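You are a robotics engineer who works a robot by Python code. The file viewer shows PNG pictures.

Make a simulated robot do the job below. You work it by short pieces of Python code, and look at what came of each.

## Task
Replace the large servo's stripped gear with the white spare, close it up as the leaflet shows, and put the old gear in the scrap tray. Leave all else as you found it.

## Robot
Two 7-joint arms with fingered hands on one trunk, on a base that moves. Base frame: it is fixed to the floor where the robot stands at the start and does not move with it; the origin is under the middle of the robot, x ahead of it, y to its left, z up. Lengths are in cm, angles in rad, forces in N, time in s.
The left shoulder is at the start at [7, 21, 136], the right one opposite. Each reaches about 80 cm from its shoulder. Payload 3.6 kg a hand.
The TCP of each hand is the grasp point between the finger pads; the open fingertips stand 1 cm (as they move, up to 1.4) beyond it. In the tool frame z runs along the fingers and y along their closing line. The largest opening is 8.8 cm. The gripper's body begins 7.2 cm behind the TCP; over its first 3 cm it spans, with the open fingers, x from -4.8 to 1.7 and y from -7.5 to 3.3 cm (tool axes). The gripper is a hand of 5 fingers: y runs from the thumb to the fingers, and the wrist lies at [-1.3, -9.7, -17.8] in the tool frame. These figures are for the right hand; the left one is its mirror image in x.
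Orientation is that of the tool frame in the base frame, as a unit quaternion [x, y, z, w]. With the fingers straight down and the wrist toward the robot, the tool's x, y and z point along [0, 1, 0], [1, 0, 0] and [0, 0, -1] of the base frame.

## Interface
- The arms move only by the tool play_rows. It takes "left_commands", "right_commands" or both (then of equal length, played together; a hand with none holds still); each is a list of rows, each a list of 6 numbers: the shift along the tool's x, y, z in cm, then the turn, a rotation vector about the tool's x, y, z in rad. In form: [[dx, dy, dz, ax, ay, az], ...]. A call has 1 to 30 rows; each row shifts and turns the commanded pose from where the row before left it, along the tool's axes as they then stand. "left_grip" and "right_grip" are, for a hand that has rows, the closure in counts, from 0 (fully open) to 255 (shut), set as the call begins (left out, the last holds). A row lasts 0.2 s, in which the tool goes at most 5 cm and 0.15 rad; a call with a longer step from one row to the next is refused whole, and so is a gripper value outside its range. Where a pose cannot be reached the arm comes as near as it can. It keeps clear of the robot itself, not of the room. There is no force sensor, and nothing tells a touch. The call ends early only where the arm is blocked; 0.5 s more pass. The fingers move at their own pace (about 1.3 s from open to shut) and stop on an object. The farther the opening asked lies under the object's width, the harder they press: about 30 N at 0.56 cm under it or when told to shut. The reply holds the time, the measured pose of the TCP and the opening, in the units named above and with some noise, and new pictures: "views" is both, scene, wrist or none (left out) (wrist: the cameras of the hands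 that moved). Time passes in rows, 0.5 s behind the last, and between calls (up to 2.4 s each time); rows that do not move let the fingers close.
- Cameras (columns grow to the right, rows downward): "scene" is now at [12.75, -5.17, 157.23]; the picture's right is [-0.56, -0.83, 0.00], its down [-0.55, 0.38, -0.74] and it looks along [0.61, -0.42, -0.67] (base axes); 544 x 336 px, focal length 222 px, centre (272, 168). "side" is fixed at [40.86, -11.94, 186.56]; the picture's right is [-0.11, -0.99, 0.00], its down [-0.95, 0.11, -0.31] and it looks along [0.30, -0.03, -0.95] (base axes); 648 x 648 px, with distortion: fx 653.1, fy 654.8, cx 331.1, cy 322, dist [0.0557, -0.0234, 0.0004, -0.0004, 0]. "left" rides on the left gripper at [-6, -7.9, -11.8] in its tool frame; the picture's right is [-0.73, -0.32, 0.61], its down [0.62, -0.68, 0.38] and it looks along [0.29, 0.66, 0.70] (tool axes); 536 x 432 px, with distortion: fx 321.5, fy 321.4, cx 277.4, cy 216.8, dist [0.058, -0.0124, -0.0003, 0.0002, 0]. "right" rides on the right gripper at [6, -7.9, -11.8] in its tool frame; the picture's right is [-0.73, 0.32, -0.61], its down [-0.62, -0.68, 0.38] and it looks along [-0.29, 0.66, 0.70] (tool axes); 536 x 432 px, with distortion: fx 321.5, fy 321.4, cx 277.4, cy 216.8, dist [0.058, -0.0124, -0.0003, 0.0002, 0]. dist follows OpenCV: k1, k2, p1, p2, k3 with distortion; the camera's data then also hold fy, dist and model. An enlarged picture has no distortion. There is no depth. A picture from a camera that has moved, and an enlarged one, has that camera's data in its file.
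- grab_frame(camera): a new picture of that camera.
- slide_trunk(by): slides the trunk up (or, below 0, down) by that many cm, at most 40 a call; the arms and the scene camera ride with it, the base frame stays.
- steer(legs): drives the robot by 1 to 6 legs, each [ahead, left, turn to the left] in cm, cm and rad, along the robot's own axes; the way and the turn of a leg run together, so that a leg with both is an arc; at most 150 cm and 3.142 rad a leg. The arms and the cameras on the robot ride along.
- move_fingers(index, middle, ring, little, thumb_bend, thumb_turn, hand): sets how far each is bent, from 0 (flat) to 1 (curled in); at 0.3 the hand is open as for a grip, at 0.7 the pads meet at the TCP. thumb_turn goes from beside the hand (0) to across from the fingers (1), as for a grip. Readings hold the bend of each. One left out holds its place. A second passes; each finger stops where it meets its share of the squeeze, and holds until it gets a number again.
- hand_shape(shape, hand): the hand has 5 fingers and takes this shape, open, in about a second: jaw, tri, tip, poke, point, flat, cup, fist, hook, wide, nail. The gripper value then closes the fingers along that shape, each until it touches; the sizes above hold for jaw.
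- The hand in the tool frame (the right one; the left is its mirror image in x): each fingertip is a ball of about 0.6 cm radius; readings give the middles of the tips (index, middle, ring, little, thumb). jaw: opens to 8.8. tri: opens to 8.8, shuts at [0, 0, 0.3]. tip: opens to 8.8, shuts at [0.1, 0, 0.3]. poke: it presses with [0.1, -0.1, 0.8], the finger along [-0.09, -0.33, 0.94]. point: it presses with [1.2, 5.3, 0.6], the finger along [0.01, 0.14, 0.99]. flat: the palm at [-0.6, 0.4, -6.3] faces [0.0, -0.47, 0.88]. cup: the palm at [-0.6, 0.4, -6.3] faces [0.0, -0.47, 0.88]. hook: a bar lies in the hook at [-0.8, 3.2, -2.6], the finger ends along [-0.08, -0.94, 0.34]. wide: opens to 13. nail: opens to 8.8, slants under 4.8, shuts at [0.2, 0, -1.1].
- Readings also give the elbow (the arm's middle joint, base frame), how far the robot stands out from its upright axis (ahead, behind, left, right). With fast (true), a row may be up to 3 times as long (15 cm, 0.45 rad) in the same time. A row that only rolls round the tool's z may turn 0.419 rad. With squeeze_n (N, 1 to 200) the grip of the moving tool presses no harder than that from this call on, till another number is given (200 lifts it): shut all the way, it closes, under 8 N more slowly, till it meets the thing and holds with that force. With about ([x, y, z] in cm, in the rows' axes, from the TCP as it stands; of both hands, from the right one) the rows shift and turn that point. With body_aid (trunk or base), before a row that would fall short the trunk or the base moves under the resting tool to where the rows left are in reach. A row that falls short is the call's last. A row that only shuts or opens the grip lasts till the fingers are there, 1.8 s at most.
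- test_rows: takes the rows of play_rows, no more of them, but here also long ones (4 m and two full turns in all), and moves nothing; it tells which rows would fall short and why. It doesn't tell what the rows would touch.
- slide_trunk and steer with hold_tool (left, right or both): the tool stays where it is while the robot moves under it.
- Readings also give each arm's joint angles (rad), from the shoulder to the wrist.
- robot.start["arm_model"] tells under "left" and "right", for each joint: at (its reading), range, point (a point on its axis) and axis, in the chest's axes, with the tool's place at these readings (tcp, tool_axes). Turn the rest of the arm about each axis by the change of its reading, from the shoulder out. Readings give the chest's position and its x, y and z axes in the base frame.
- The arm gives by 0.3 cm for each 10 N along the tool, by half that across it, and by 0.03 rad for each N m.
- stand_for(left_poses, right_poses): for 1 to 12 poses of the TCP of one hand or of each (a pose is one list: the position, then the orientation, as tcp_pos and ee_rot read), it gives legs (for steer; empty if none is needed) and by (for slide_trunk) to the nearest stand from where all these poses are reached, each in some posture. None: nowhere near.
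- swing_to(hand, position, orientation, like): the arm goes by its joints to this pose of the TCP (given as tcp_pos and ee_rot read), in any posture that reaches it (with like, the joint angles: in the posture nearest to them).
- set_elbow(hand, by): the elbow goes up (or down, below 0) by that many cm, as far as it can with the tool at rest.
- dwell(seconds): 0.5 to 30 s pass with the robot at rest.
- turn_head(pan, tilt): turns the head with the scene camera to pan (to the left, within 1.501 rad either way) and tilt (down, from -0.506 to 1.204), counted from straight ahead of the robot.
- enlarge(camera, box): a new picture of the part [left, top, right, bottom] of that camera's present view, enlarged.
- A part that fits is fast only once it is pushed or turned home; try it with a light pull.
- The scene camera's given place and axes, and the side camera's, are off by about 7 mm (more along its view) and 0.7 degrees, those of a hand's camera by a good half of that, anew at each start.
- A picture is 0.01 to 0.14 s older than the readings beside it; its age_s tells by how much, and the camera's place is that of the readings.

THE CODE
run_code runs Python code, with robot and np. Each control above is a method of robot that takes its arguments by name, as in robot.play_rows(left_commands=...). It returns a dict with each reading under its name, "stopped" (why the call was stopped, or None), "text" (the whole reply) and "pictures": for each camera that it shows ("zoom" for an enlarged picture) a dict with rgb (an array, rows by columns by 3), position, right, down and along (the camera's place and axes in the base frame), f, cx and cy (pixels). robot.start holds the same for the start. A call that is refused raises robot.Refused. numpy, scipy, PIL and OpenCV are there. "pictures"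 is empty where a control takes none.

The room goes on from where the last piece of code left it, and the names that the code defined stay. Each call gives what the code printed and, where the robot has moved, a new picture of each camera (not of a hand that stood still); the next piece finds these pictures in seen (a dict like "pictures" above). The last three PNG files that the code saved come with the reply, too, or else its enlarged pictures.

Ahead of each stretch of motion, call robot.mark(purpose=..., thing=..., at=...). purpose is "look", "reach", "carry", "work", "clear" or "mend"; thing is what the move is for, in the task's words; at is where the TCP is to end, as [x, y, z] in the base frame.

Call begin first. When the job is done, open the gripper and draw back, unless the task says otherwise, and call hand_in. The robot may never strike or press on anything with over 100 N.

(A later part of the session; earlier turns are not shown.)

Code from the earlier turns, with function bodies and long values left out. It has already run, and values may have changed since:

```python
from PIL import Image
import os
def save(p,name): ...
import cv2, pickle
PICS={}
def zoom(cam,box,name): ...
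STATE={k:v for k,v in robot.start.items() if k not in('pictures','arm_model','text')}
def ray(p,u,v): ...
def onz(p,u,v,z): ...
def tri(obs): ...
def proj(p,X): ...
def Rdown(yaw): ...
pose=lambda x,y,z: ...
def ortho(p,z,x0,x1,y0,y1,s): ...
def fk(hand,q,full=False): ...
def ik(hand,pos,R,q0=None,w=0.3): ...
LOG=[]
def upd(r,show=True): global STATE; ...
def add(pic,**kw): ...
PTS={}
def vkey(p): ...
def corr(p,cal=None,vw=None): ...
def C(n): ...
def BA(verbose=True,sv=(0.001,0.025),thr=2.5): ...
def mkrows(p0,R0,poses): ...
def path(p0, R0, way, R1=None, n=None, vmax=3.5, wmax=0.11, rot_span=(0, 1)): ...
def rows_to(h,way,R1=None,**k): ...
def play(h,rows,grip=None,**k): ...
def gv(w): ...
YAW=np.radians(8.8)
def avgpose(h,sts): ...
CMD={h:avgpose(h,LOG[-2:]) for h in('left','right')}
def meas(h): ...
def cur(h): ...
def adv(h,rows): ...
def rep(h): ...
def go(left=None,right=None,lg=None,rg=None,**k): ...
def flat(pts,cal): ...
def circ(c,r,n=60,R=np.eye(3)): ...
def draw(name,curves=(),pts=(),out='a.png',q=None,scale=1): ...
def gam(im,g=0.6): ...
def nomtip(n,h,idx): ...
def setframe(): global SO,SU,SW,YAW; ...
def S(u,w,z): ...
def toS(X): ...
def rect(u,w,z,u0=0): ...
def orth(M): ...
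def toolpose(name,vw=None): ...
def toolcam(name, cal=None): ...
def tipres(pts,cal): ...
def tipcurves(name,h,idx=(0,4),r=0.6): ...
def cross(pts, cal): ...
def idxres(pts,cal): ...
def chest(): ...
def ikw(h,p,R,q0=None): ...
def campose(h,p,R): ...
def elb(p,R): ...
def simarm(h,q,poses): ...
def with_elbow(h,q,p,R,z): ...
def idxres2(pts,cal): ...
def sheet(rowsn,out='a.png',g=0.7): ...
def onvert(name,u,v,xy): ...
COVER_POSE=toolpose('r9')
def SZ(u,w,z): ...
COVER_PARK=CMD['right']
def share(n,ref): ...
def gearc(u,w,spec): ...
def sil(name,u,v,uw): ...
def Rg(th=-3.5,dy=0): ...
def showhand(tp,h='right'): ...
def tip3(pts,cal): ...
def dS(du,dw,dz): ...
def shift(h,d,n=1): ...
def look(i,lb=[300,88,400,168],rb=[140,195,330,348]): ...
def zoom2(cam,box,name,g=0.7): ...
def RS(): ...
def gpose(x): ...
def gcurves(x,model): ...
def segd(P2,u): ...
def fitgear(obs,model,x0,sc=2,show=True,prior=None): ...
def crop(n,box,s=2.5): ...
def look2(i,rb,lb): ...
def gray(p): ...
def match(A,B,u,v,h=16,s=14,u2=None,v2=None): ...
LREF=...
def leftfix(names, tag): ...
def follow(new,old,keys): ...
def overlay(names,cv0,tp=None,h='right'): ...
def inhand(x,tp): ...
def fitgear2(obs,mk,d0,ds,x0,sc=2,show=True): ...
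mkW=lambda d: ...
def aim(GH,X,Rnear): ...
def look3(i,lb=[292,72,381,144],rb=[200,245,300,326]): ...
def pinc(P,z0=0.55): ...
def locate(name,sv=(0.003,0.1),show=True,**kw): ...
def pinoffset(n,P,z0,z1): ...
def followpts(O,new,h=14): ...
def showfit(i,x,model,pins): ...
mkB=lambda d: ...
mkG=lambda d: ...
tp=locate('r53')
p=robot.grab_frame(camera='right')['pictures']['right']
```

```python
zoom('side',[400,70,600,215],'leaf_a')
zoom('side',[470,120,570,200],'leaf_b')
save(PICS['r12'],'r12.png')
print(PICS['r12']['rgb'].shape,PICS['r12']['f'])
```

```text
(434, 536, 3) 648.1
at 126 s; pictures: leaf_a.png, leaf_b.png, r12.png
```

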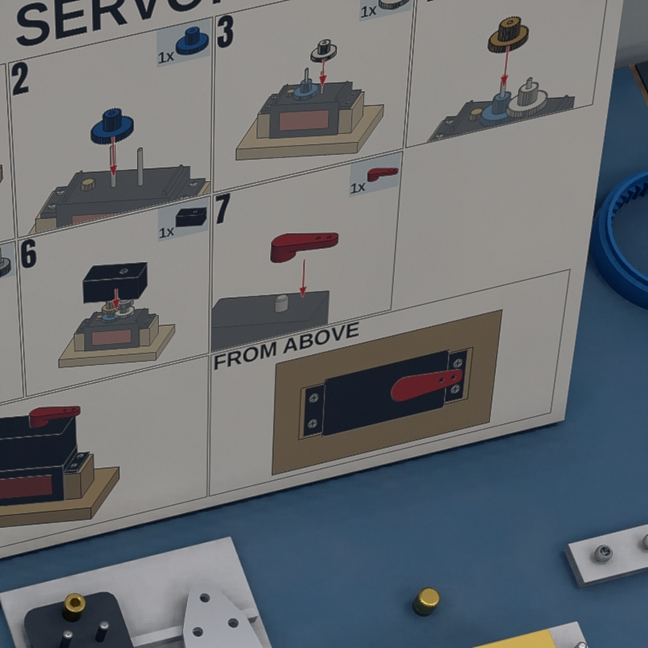

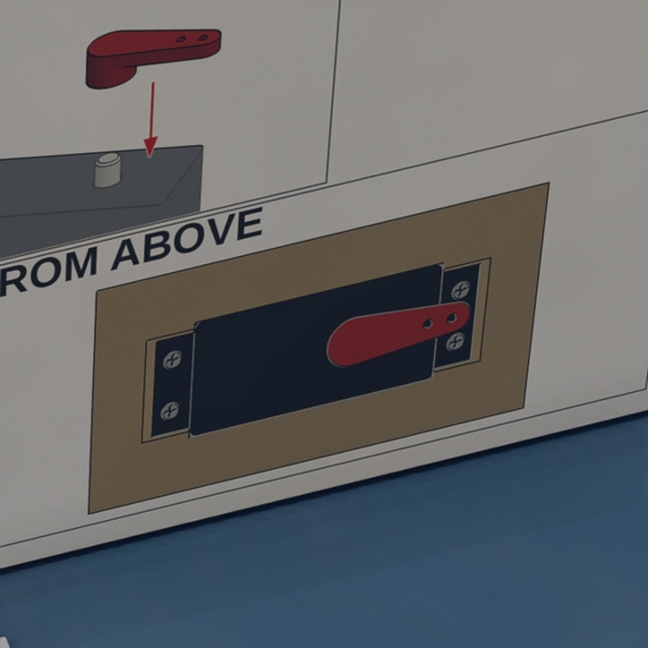

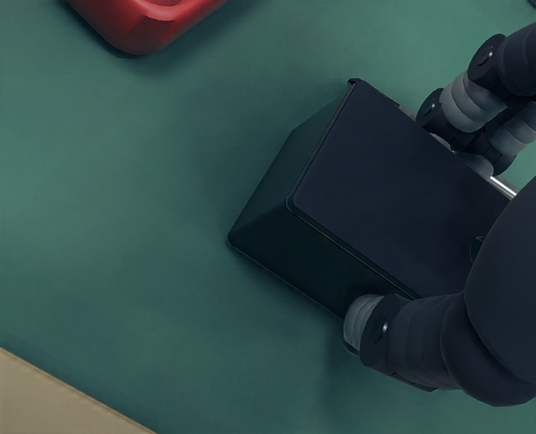

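```python
zoom('right',[240,255,300,303],'r60')
zoom('side',[495,135,505,145] if False else [478,134,498,154],'leaf_c')
save(PICS['r14a'],'r14a.png')
```

```text
at 126 s; pictures: r60.png, leaf_c.png, r14a.png
```

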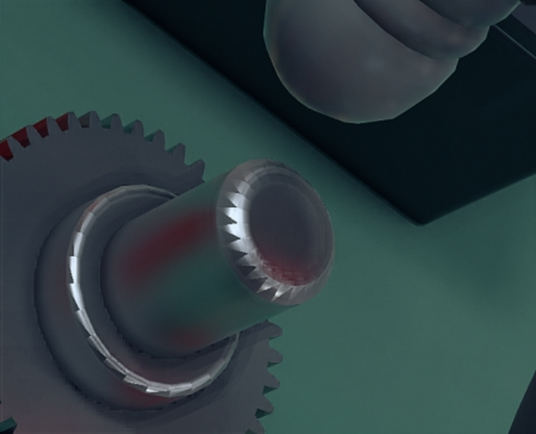

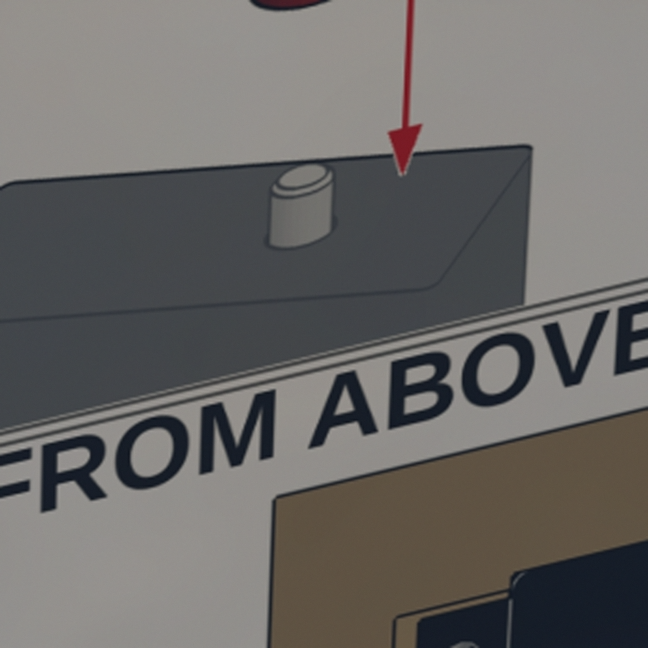

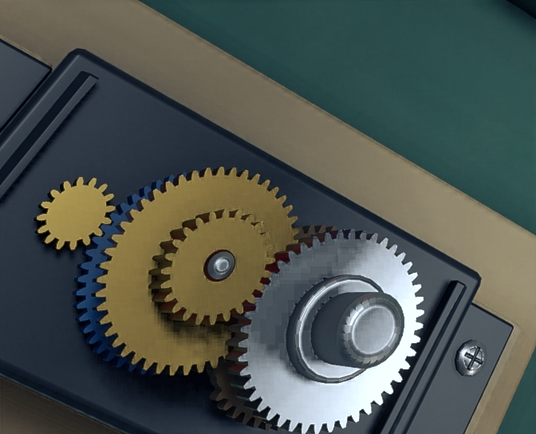

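```python
zoom('side',[268,294,328,340],'s60c')
```

```text
at 126 s; pictures: s60c.png
```

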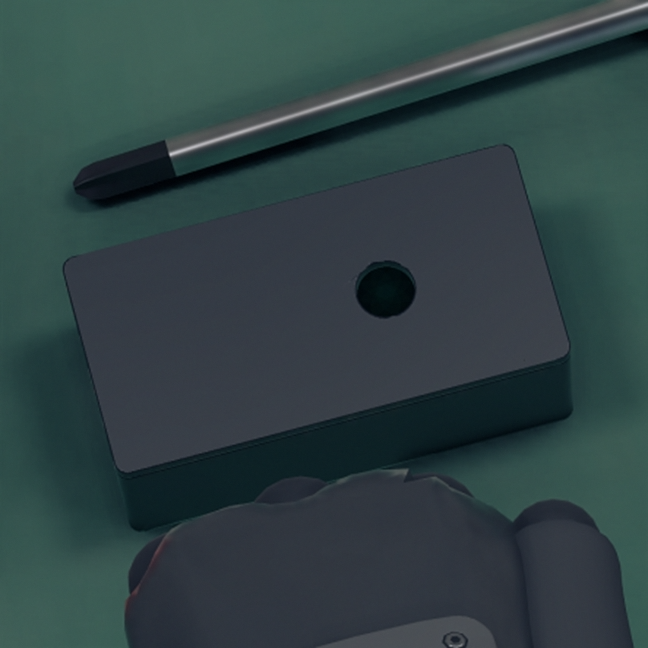

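```python
q=C('s60c')
cs=[toS(onz(q,u,v,83.16)) for u,v in[(60,259),(512,141),(573,356),(119,476),(385.5,289.5),(415,289.5)]]
print(np.array(cs))
cs=np.array(cs);print('centre',cs[:4].mean(0),'yaw',np.degrees(np.arctan2((cs[1]-cs[0]+cs[2]-cs[3])[1],(cs[1]-cs[0]+cs[2]-cs[3])[0])))
print(toS(COVER_PARK[0]),toS(COVER_POSE[0]))
rows=rows_to('right',[[65.55,-9.35,91.5],[72,-9.7,91.0],[75.1,-9.84,86.8]],Rdown(YAW))
print(len(rows));print(robot.test_rows(right_commands=rows)['text'][:300])
for p,R in path(*CMD['right'],[[65.55,-9.35,91.5],[72,-9.7,91.0],[75.1,-9.84,86.8]],Rdown(YAW),n=10): print(toS(p))
```

```text
[[-0.008 11.073 -1.046]
 [ 7.201 11.128 -1.046]
 [ 7.219  7.506 -1.046]
 [ 0.042  7.448 -1.046]
 [ 4.709  9.292 -1.046]
 [ 5.147  9.174 -1.046]]
centre [ 3.613  9.289 -1.046] yaw 0.449158236564937
[ 3.369  9.497 -2.046] [-0.189  0.167  2.678]
6
every row is in reach
right fingertips at the last pose, as now bent (base frame): [[77.0, -9.5, 86.4], [74.9, -10.6, 90.6], [74.8, -12.0, 91.4], [74.9, -13.0, 91.9], [73.1, -10.1, 86.4]]
[1.422 0.093 4.594]
[1.423 0.093 5.632]
[1.559 0.735 6.937]
[1.932 2.506 7.104]
[2.343 4.465 6.848]
[2.725 6.3   6.116]
[3.009 7.687 4.922]
[3.199 8.63  3.736]
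[3.321 9.235 2.902]
[3.366 9.457 2.594]
at 126 s; pictures: scene, side
```

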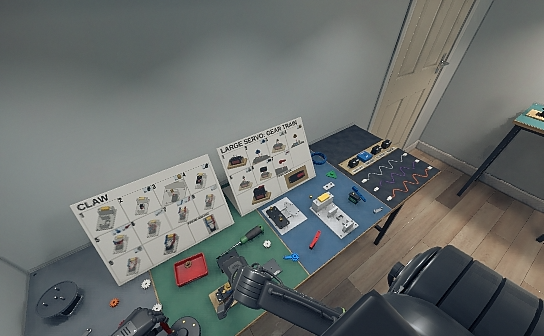

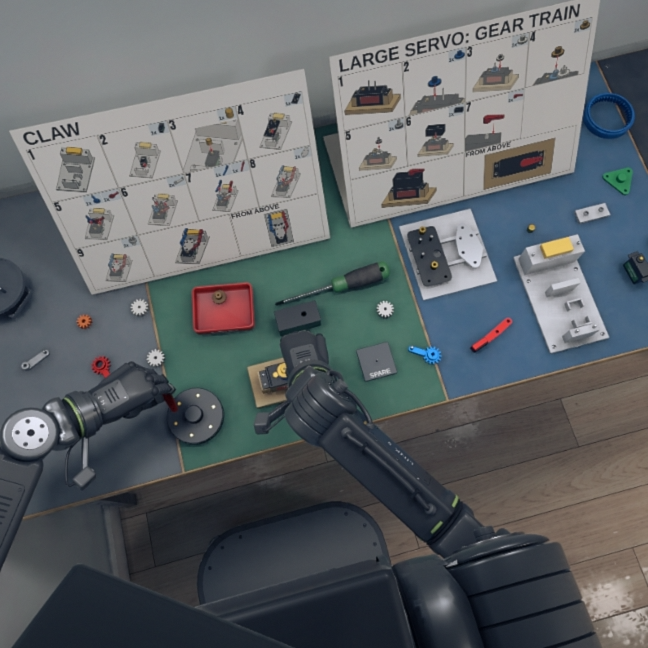

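```python
RC=Rdown(YAW+np.radians(0.45))
gp=SZ(3.61-0.15,9.29+0.21,82.16)
robot.mark(purpose='reach',thing='servo cover',at=[float(x) for x in gp])
rows=rows_to('right',[[65.55,-9.35,91.5],[72,-9.7,91.0],[gp[0],gp[1],86.8]],RC,n=10)
r=go(right=rows)
r=upd(robot.hand_shape(shape='tri',hand='right'));print(STATE['right_fingertips'],STATE['right_grip_width'])
zoom2('left',[235,205,400,338],'l61')
```

```text
right t 128.7 tcp [75.27 -9.86 86.7 ] yaw 9.33 meas-cmd [ 0.113  0.067 -0.1  ] [ 0.013 -0.162  0.107] w 2.63
   q [0.143, 0.243, -0.483, 1.583, -0.033, -1.021, 0.538] tips [[-0.04, 1.9, 0.26], [-0.67, -0.26, -3.91], [-2.06, -0.63, -4.7], [-3.0, -0.69, -5.16], [0.02, -2.0, 0.29]] bend [0.57, 0.93, 0.95, 0.97, 0.59, 1.0]
["right joints allow a turn about the tool's z of: [0.873, -2.269]"]
[[0.71, 4.86, 0.32], [-0.88, 4.6, 0.37], [-2.06, -0.63, -4.7], [-3.0, -0.69, -5.16], [-0.06, -4.87, 0.11]] 7.96
at 130 s; pictures: scene, right, side, l61.png
```

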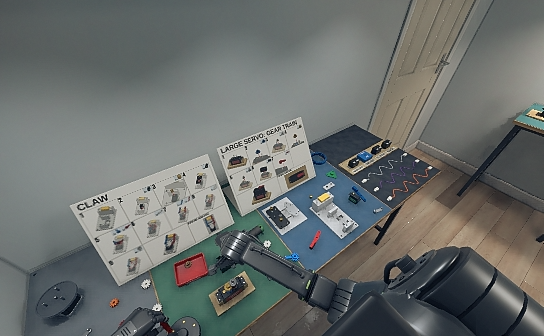

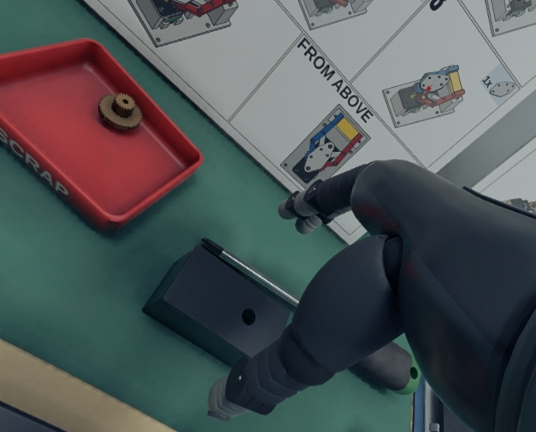

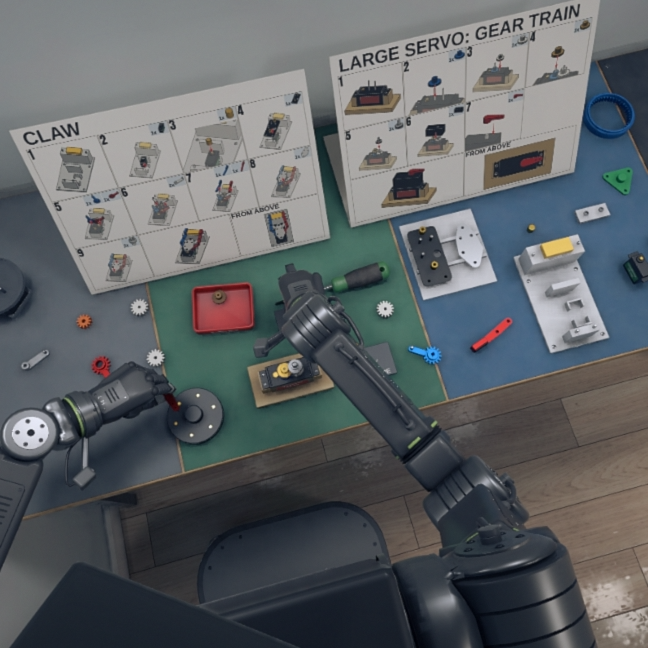

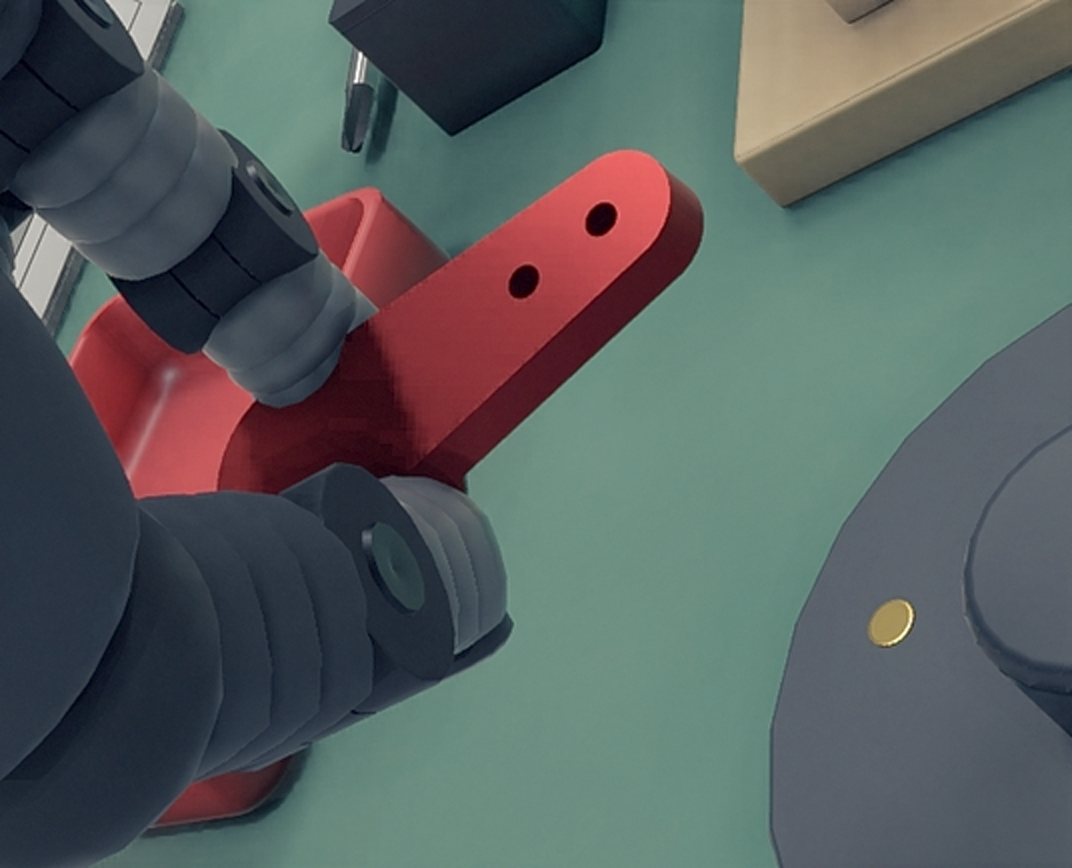

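```python
print(LREF)
print([(n,PICS[n]['st']['time'],round(PICS[n]['f']),round(PICS[n]['cx']),round(PICS[n]['cy'])) for n in PICS if PICS[n].get('cam')=='left' and 'st' in PICS[n]])
p=robot.grab_frame(camera='left')['pictures']['left']; save(p,'left_now.png')
zoom('side',[258,345,318,405],'s61')
```

```text
[('l8a', [340, 225, 520, 370], ['dot', 'dot2', 'dot3', 'dot4', 'dot5', 'dot6']), ('l8b', [335, 115, 445, 240], ['scr_LB', 'scr_LF', 'base_LB', 'base_LF', 'base_RF']), ('l23', [305, 92, 394, 164], ['mot']), ('l14s', [352, 78, 441, 150], ['pad_FR', 'bpin'])]
[('l0_tray', 0.0, 569, 61, 358), ('l1_gears', 2.7, 614, 23, 32), ('l0_full', 0.0, 322, 277, 217), ('l2_servo', 8.0, 877, -59, 5), ('l2_tips', 8.0, 1051, 138, 40), ('l2_gears', 8.0, 974, 498, -225), ('l2_index', 8.0, 1917, 294, 102), ('l2_thumb', 8.0, 1924, 92, -402), ('l2_servog', 8.0, 877, -59, 5), ('l3_tips', 9.7, 1051, 138, 40), ('l4_tips', 11.4, 1051, 138, 40), ('l5_tips', 12.6, 1051, 138, 40), ('l6_tips', 16.3, 1051, 138, 40), ('l6_servo', 16.3, 1247, -48, 563), ('l7_servo', 20.0, 600, 35, 197), ('l8', 26.5, 1281, -18, 540), ('l8a', 26.5, 975, -184, -25), ('l8b', 26.5, 1123, -120, 353), ('l9', 28.2, 1281, -18, 540), ('l10', 29.6, 1281, -18, 540), ('l11', 33.5, 1333, 93, 461), ('l11g', 33.5, 1932, -164, 787), ('l14', 37.9, 1951, -226, 715), ('l14s', 37.9, 1957, -446, 834), ('l15', 41.1, 1739, -121, 693), ('l16', 43.4, 1739, -121, 693), ('l17', 44.8, 1739, -68, 778), ('l17z', 44.8, 1953, -88, 871), ('tmp', 122.2, 1953, -88, 871), ('l18', 47.6, 1758, -577, 657), ('l18h', 47.6, 1051, 138, 40), ('l20', 52.3, 1739, -121, 693), ('l21', 53.6, 1739, -121, 693), ('l22', 55.3, 1738, -68, 746), ('l23', 58.5, 1953, -166, 752), ('l25', 63.2, 1739, -121, 693), ('l26', 64.5, 1739, -121, 693), ('l27', 66.3, 1739, -68, 778), ('l27z',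 66.3, 1953, -88, 871), ('l28', 69.8, 1329, 319, 276), ('l30', 80.0, 1959, -375, 883), ('l31', 82.8, 1959, -375, 883), ('l31z', 82.8, 1957, -446, 834), ('l32', 86.5, 1957, -446, 834), ('l33', 87.9, 1964, -347, 932), ('l34', 91.1, 1953, -88, 871), ('l35', 91.9, 1953, -88, 871), ('l36', 92.6, 1953, -88, 871), ('l37', 93.9, 1953, -136, 799), ('l38', 95.5, 1953, -166, 752), ('l39', 96.4, 1953, -166, 752), ('l40', 98.0, 1953, -166, 752), ('l44', 107.0, 1950, -46, 847), ('l45', 108.2, 1950, -46, 847), ('l46', 109.5, 1952, -106, 787), ('l47', 110.8, 1953, -166, 752), ('l48', 112.6, 1951, -226, 715), ('l49', 115.8, 1955, -581, 790), ('l50', 117.1, 1955, -581, 790), ('l51', 118.3, 1957, -552, 833), ('l51z', 118.3, 1957, -552, 833), ('l52', 121.3, 1953, -88, 871), ('l53', 122.2, 1953, -88, 871), ('l54', 123.5, 1953, -136, 799), ('l55', 126.2, 1951, -226, 715), ('l61', 129.6, 1051, 138, 40)]
at 132 s; pictures: left_now.png, s61.png
```

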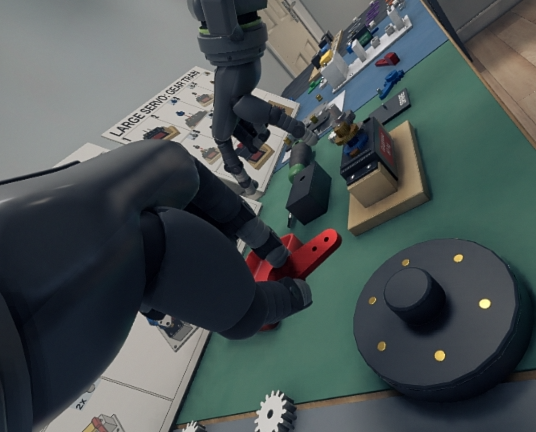

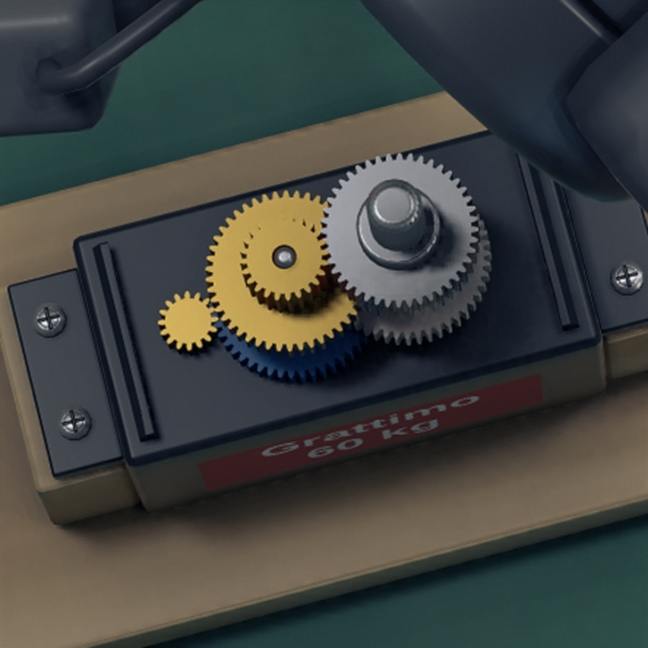

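```python
ims=[gam(PICS[n]['rgb'],0.7) for n in('l3_tips','l4_tips','l5_tips','l6_tips','l18h','l61')]
Image.fromarray(np.vstack([np.hstack(ims[:3]),np.hstack(ims[3:])])).save('a.png')
for n in('l3_tips','l4_tips','l5_tips','l6_tips','l18h','l61'): print(n,PICS[n]['st']['left_fingertips'][0],PICS[n]['st']['left_fingertips'][4],PICS[n]['st']['left_tcp_pos'])
```

```text
l3_tips [0.02, 1.95, 0.34] [-0.02, -2.16, 0.35] [65.59, -9.13, 89.33]
l4_tips [-0.11, 0.9, 0.35] [-0.02, -1.17, 0.18] [65.6, -9.16, 89.32]
l5_tips [-0.09, 0.75, 0.4] [-0.03, -1.27, 0.25] [65.38, -8.99, 89.85]
l6_tips [-0.09, 0.75, 0.4] [0.17, -1.24, 0.21] [63.74, 6.16, 90.35]
l18h [-0.04, 0.68, 0.35] [0.05, -1.34, 0.22] [63.1, 10.47, 88.79]
l61 [-0.09, 0.84, 0.4] [-0.21, -1.11, 0.24] [63.11, 10.41, 88.82]
at 132 s; pictures: a.png
```

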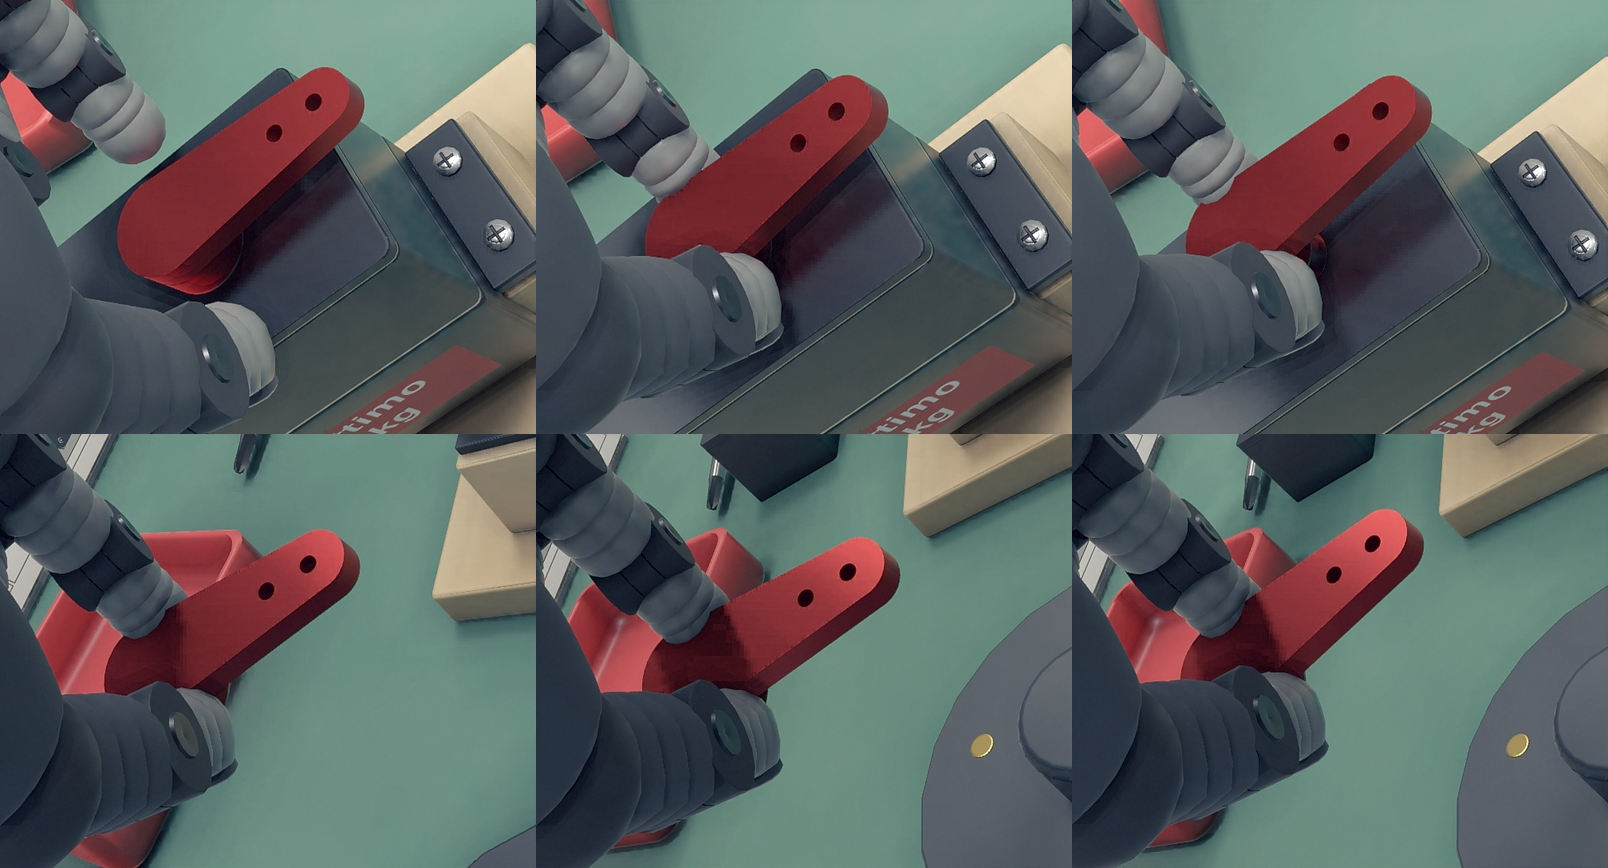

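```python
rows=rows_to('right',[gp+[-0.05,-0.02,0.05]],RC,n=6)
r=go(right=rows,rg=gv(5.5),squeeze_n=12)
zoom('right',[150,165,415,380],'r62')
zoom2('left',[270,120,380,235],'l62')
print(PICS['r12']['cx'],PICS['r12']['cy'],PICS['r62']['cx'],PICS['r62']['cy'],PICS['r62']['f'])
```

```text
right t 136.0 tcp [75.03 -9.79 82.1 ] yaw 9.33 meas-cmd [-0.077  0.157 -0.11 ] [0.162 0.013 0.107] w 5.64
   q [0.148, 0.206, -0.492, 1.407, -0.075, -0.869, 0.56] tips [[0.66, 3.4, 0.48], [-0.74, 3.27, 0.3], [-2.06, -0.63, -4.7], [-3.12, -0.7, -5.18], [0.01, -3.36, 0.29]] bend [0.45, 0.45, 0.95, 0.97, 0.44, 1.0]
["right joints allow a turn about the tool's z of: [0.873, -1.92]"]
429.1 93.9 257.8 105.3 655.6
at 136 s; pictures: scene, right, side, r62.png, l62.png
```

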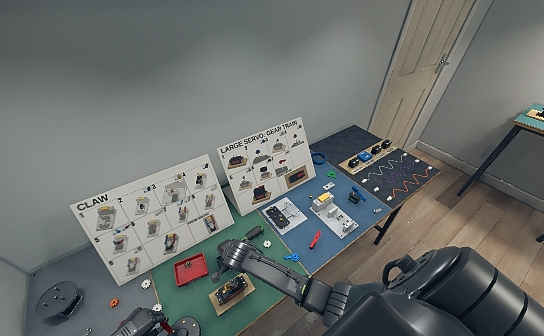

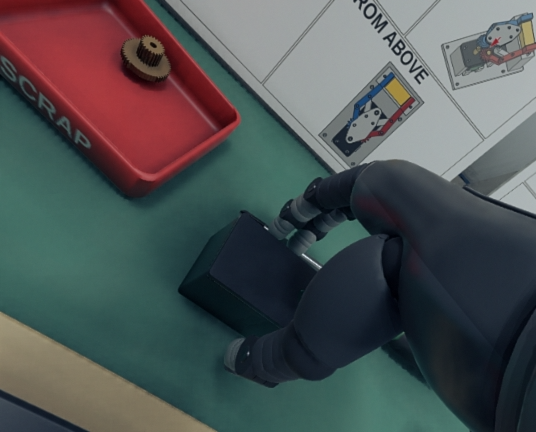

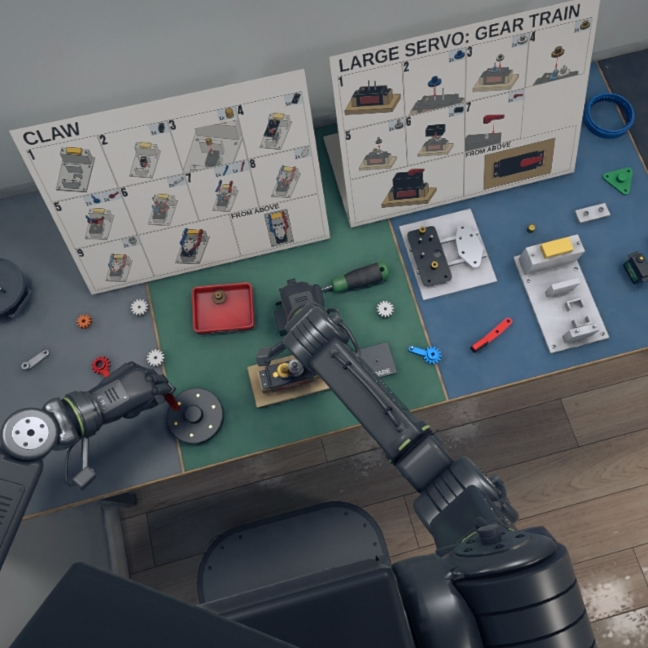

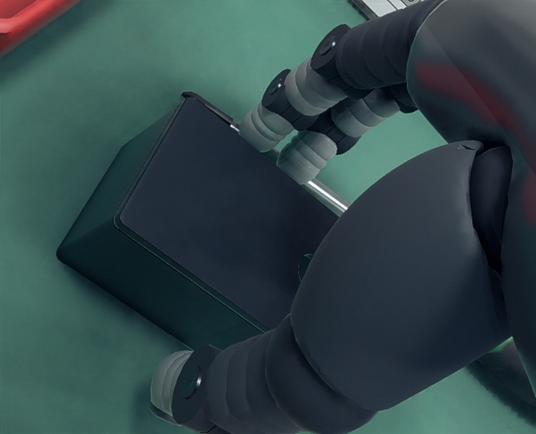

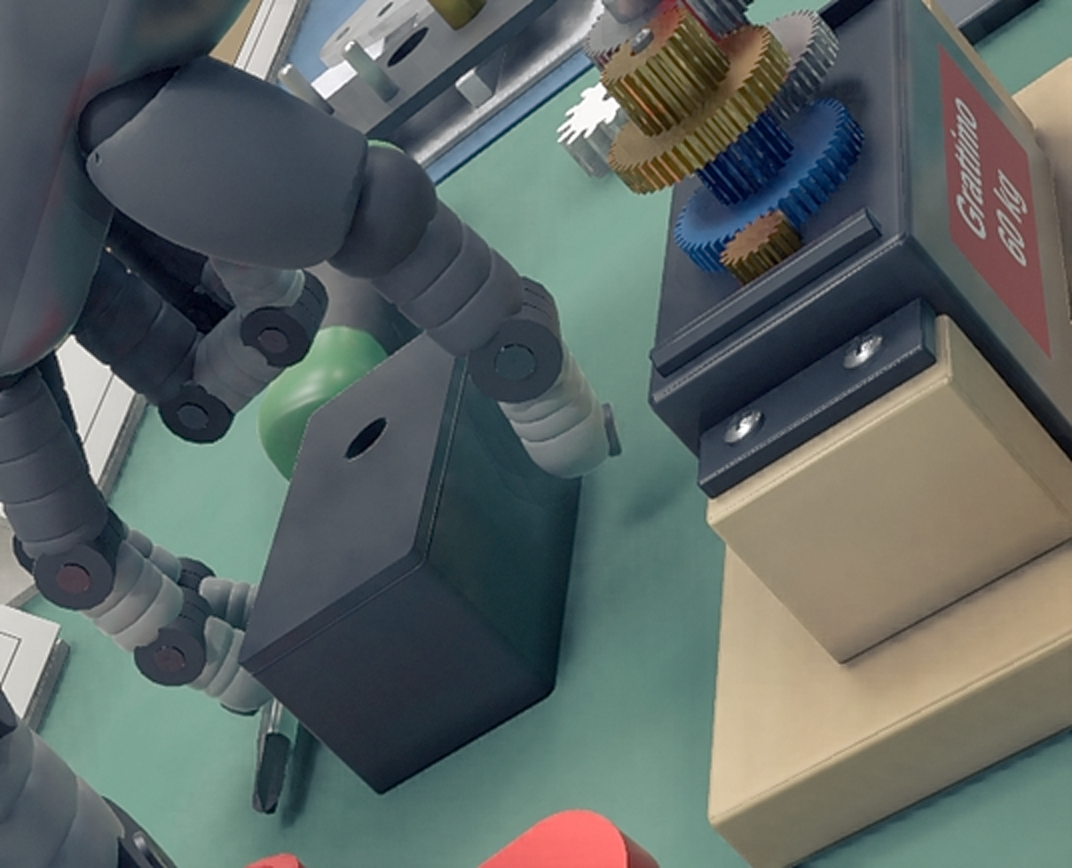

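```python
r=go(right=[[0]*6],rg=255,squeeze_n=12)
zoom('right',[150,165,415,380],'r63')
zoom2('left',[270,120,380,235],'l63')
```

```text
right t 137.7 tcp [75.1  -9.82 82.17] yaw 9.33 meas-cmd [-0.007  0.127 -0.04 ] [ 0.087 -0.074  0.107] w 3.0
   q [0.147, 0.206, -0.492, 1.407, -0.075, -0.867, 0.56] tips [[0.73, 2.01, 0.31], [-0.63, 1.96, 0.25], [-2.0, -0.57, -4.96], [-3.01, -0.71, -5.35], [-0.01, -2.38, 0.16]] bend [0.57, 0.57, 0.97, 0.98, 0.55, 1.0]
["right joints allow a turn about the tool's z of: [0.873, -1.92]"]
at 138 s; pictures: scene, right, side, r63.png, l63.png
```

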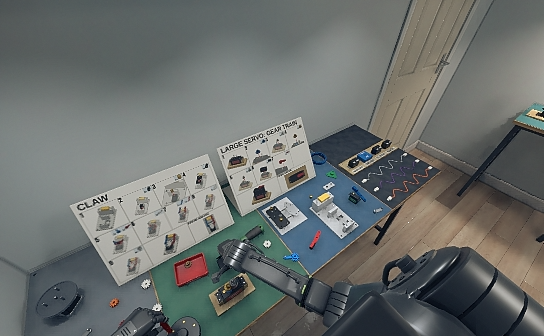

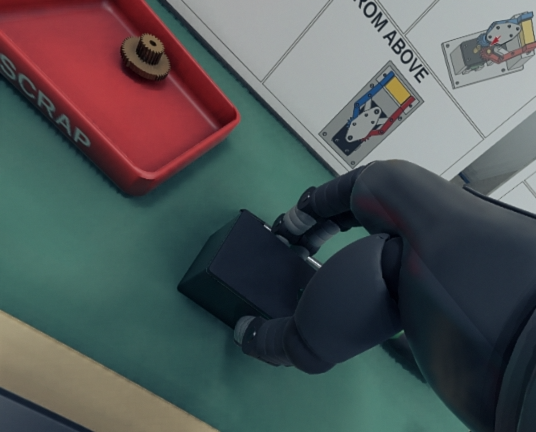

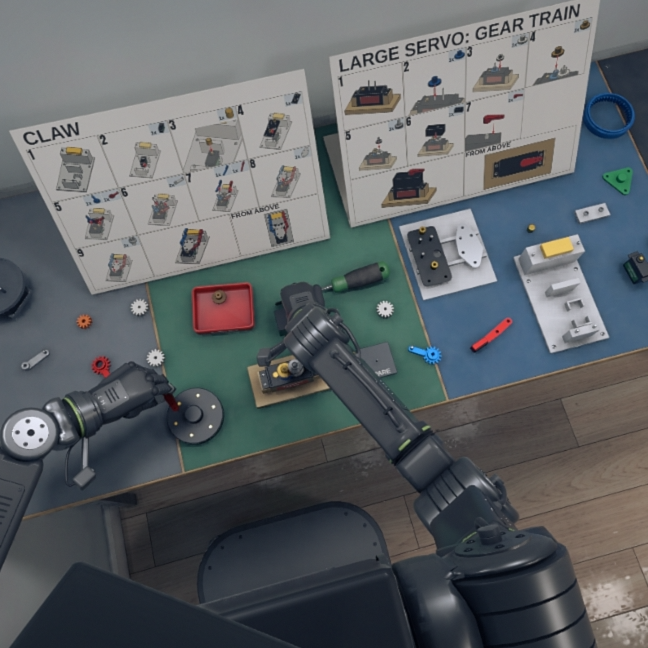

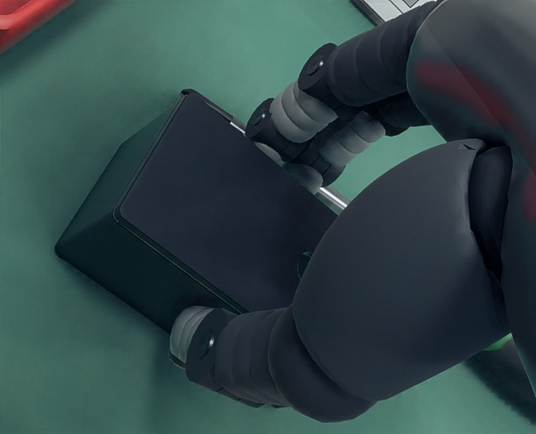

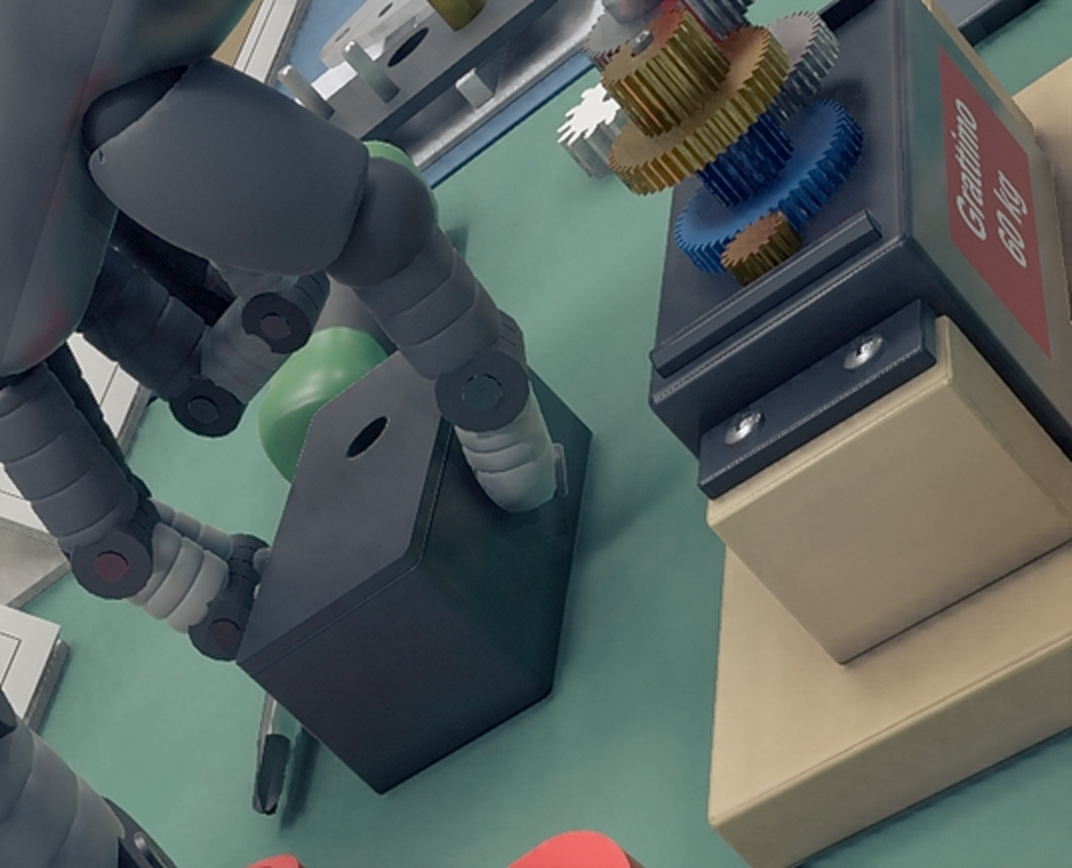

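```python
tgt=SZ(-0.15,0.21,86.95)
robot.mark(purpose='carry',thing='servo cover',at=[float(x) for x in tgt])
p0=CMD['right'][0]
way=[p0+[0,0,2.5],SZ(2.6,7.5,91.9),SZ(0.2,1.5,92.0),SZ(-0.15,0.21,91.5)]
for p,R in path(*CMD['right'],way,Rdown(YAW),n=13): print(toS(p)-[0,0,2.25])
r=go(right=rows_to('right',way,Rdown(YAW),n=13))
zoom('right',[110,175,375,390],'r64')
zoom2('left',[280,70,420,200],'l64')
```

```text
[ 3.472  9.448 -3.962]
[ 3.472  9.446 -3.171]
[ 3.44   9.375 -1.969]
[ 3.316  9.098 -0.474]
[3.113 8.646 1.213]
[2.845 8.031 2.979]
[2.378 6.914 4.479]
[1.74  5.343 5.298]
[1.092 3.73  5.507]
[0.525 2.312 5.531]
[0.125 1.188 5.392]
[-0.08   0.467  5.144]
[-0.15   0.21   5.044]
right t 140.9 tcp [65.54 -7.72 91.58] yaw 8.76 meas-cmd [0.115 0.056 0.08 ] [-0.     0.    -0.015] w 2.88
   q [-0.087, 0.251, -0.548, 1.997, -0.199, -1.248, 0.625] tips [[0.69, 2.06, 0.4], [-0.75, 2.03, 0.27], [-2.09, -0.49, -5.55], [-3.06, -0.55, -5.91], [-0.19, -2.39, 0.22]] bend [0.57, 0.57, 1.0, 1.0, 0.58, 1.0]
["right joints allow a turn about the tool's z of: [0.524, -4.363]"]
at 141 s; pictures: scene, right, side, r64.png, l64.png
```

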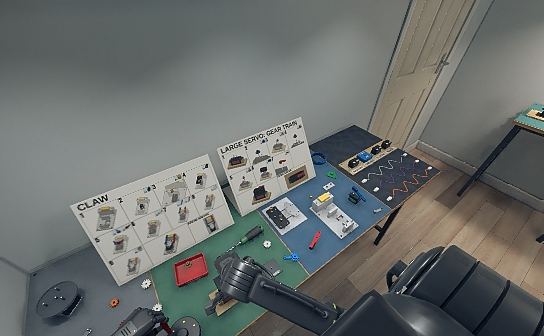

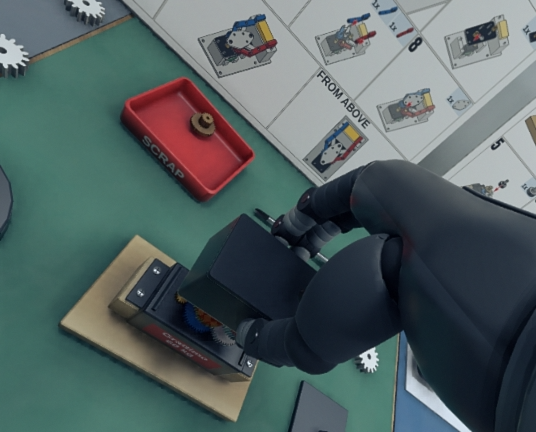

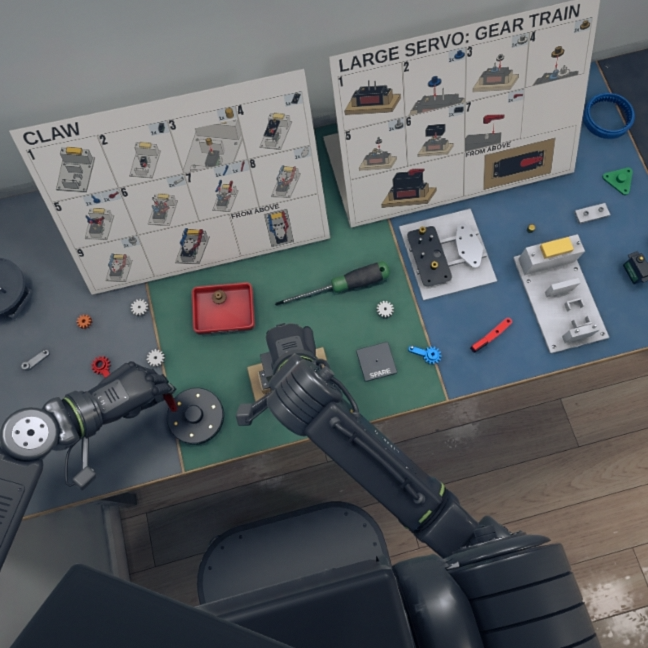

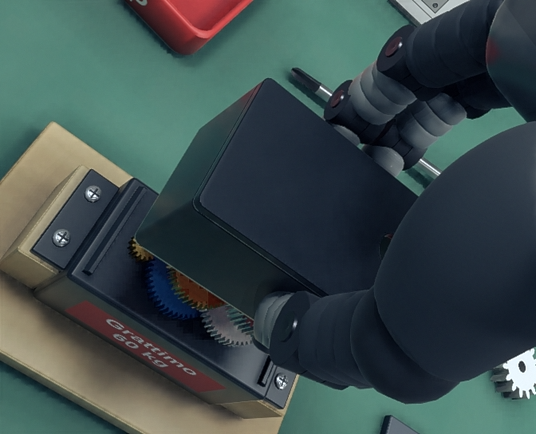

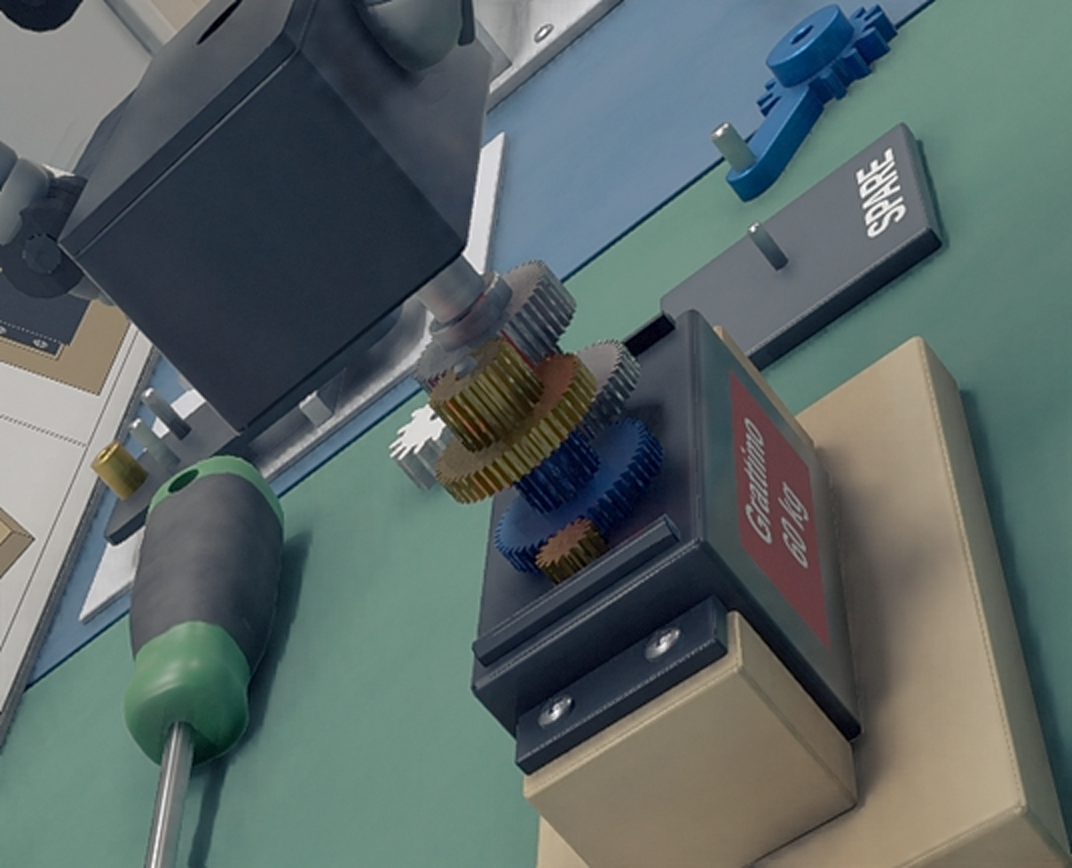

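```python
zoom('left',[275,50,365,150],'l64a');zoom('right',[115,205,265,326],'r64a');zoom('right',[170,280,275,385],'r64b')
leftfix(['l64','l64a'],'')
def pred(name,keys): 
    q=C(name);return {k:tuple(proj(q,PTS[k])[0].round(1)) for k in keys}
print(pred('r64',['scr_LB','scr_LF','scr_RF','base_LB','base_LF','base_RF']))
print(pred('r64a',['scr_LB','scr_LF']),pred('r64b',['scr_RF']))
for n in('l64a','r64a','r64b'): Image.fromarray(cv2.resize(gam(PICS[n]['rgb'],0.6),None,fx=2,fy=2,interpolation=cv2.INTER_CUBIC)).save(n+'.png')
```

```text
leftfix 13 moved [-0.007 -0.041  0.064] [-0.048 -0.026 -0.033] res px 0.83
{'scr_LB': (np.float64(96.2), np.float64(191.3)), 'scr_LF': (np.float64(64.8), np.float64(235.8)), 'scr_RF': (np.float64(285.9), np.float64(379.9)), 'base_LB': (np.float64(54.8), np.float64(119.0)), 'base_LF': (np.float64(-93.4), np.float64(294.7)), 'base_RF': (np.float64(256.4), np.float64(496.0))}
{'scr_LB': (np.float64(153.6), np.float64(229.8)), 'scr_LF': (np.float64(98.2), np.float64(308.3))} {'scr_RF': (np.float64(391.2), np.float64(342.7))}
at 141 s; pictures: l64a.png, r64a.png, r64b.png
```

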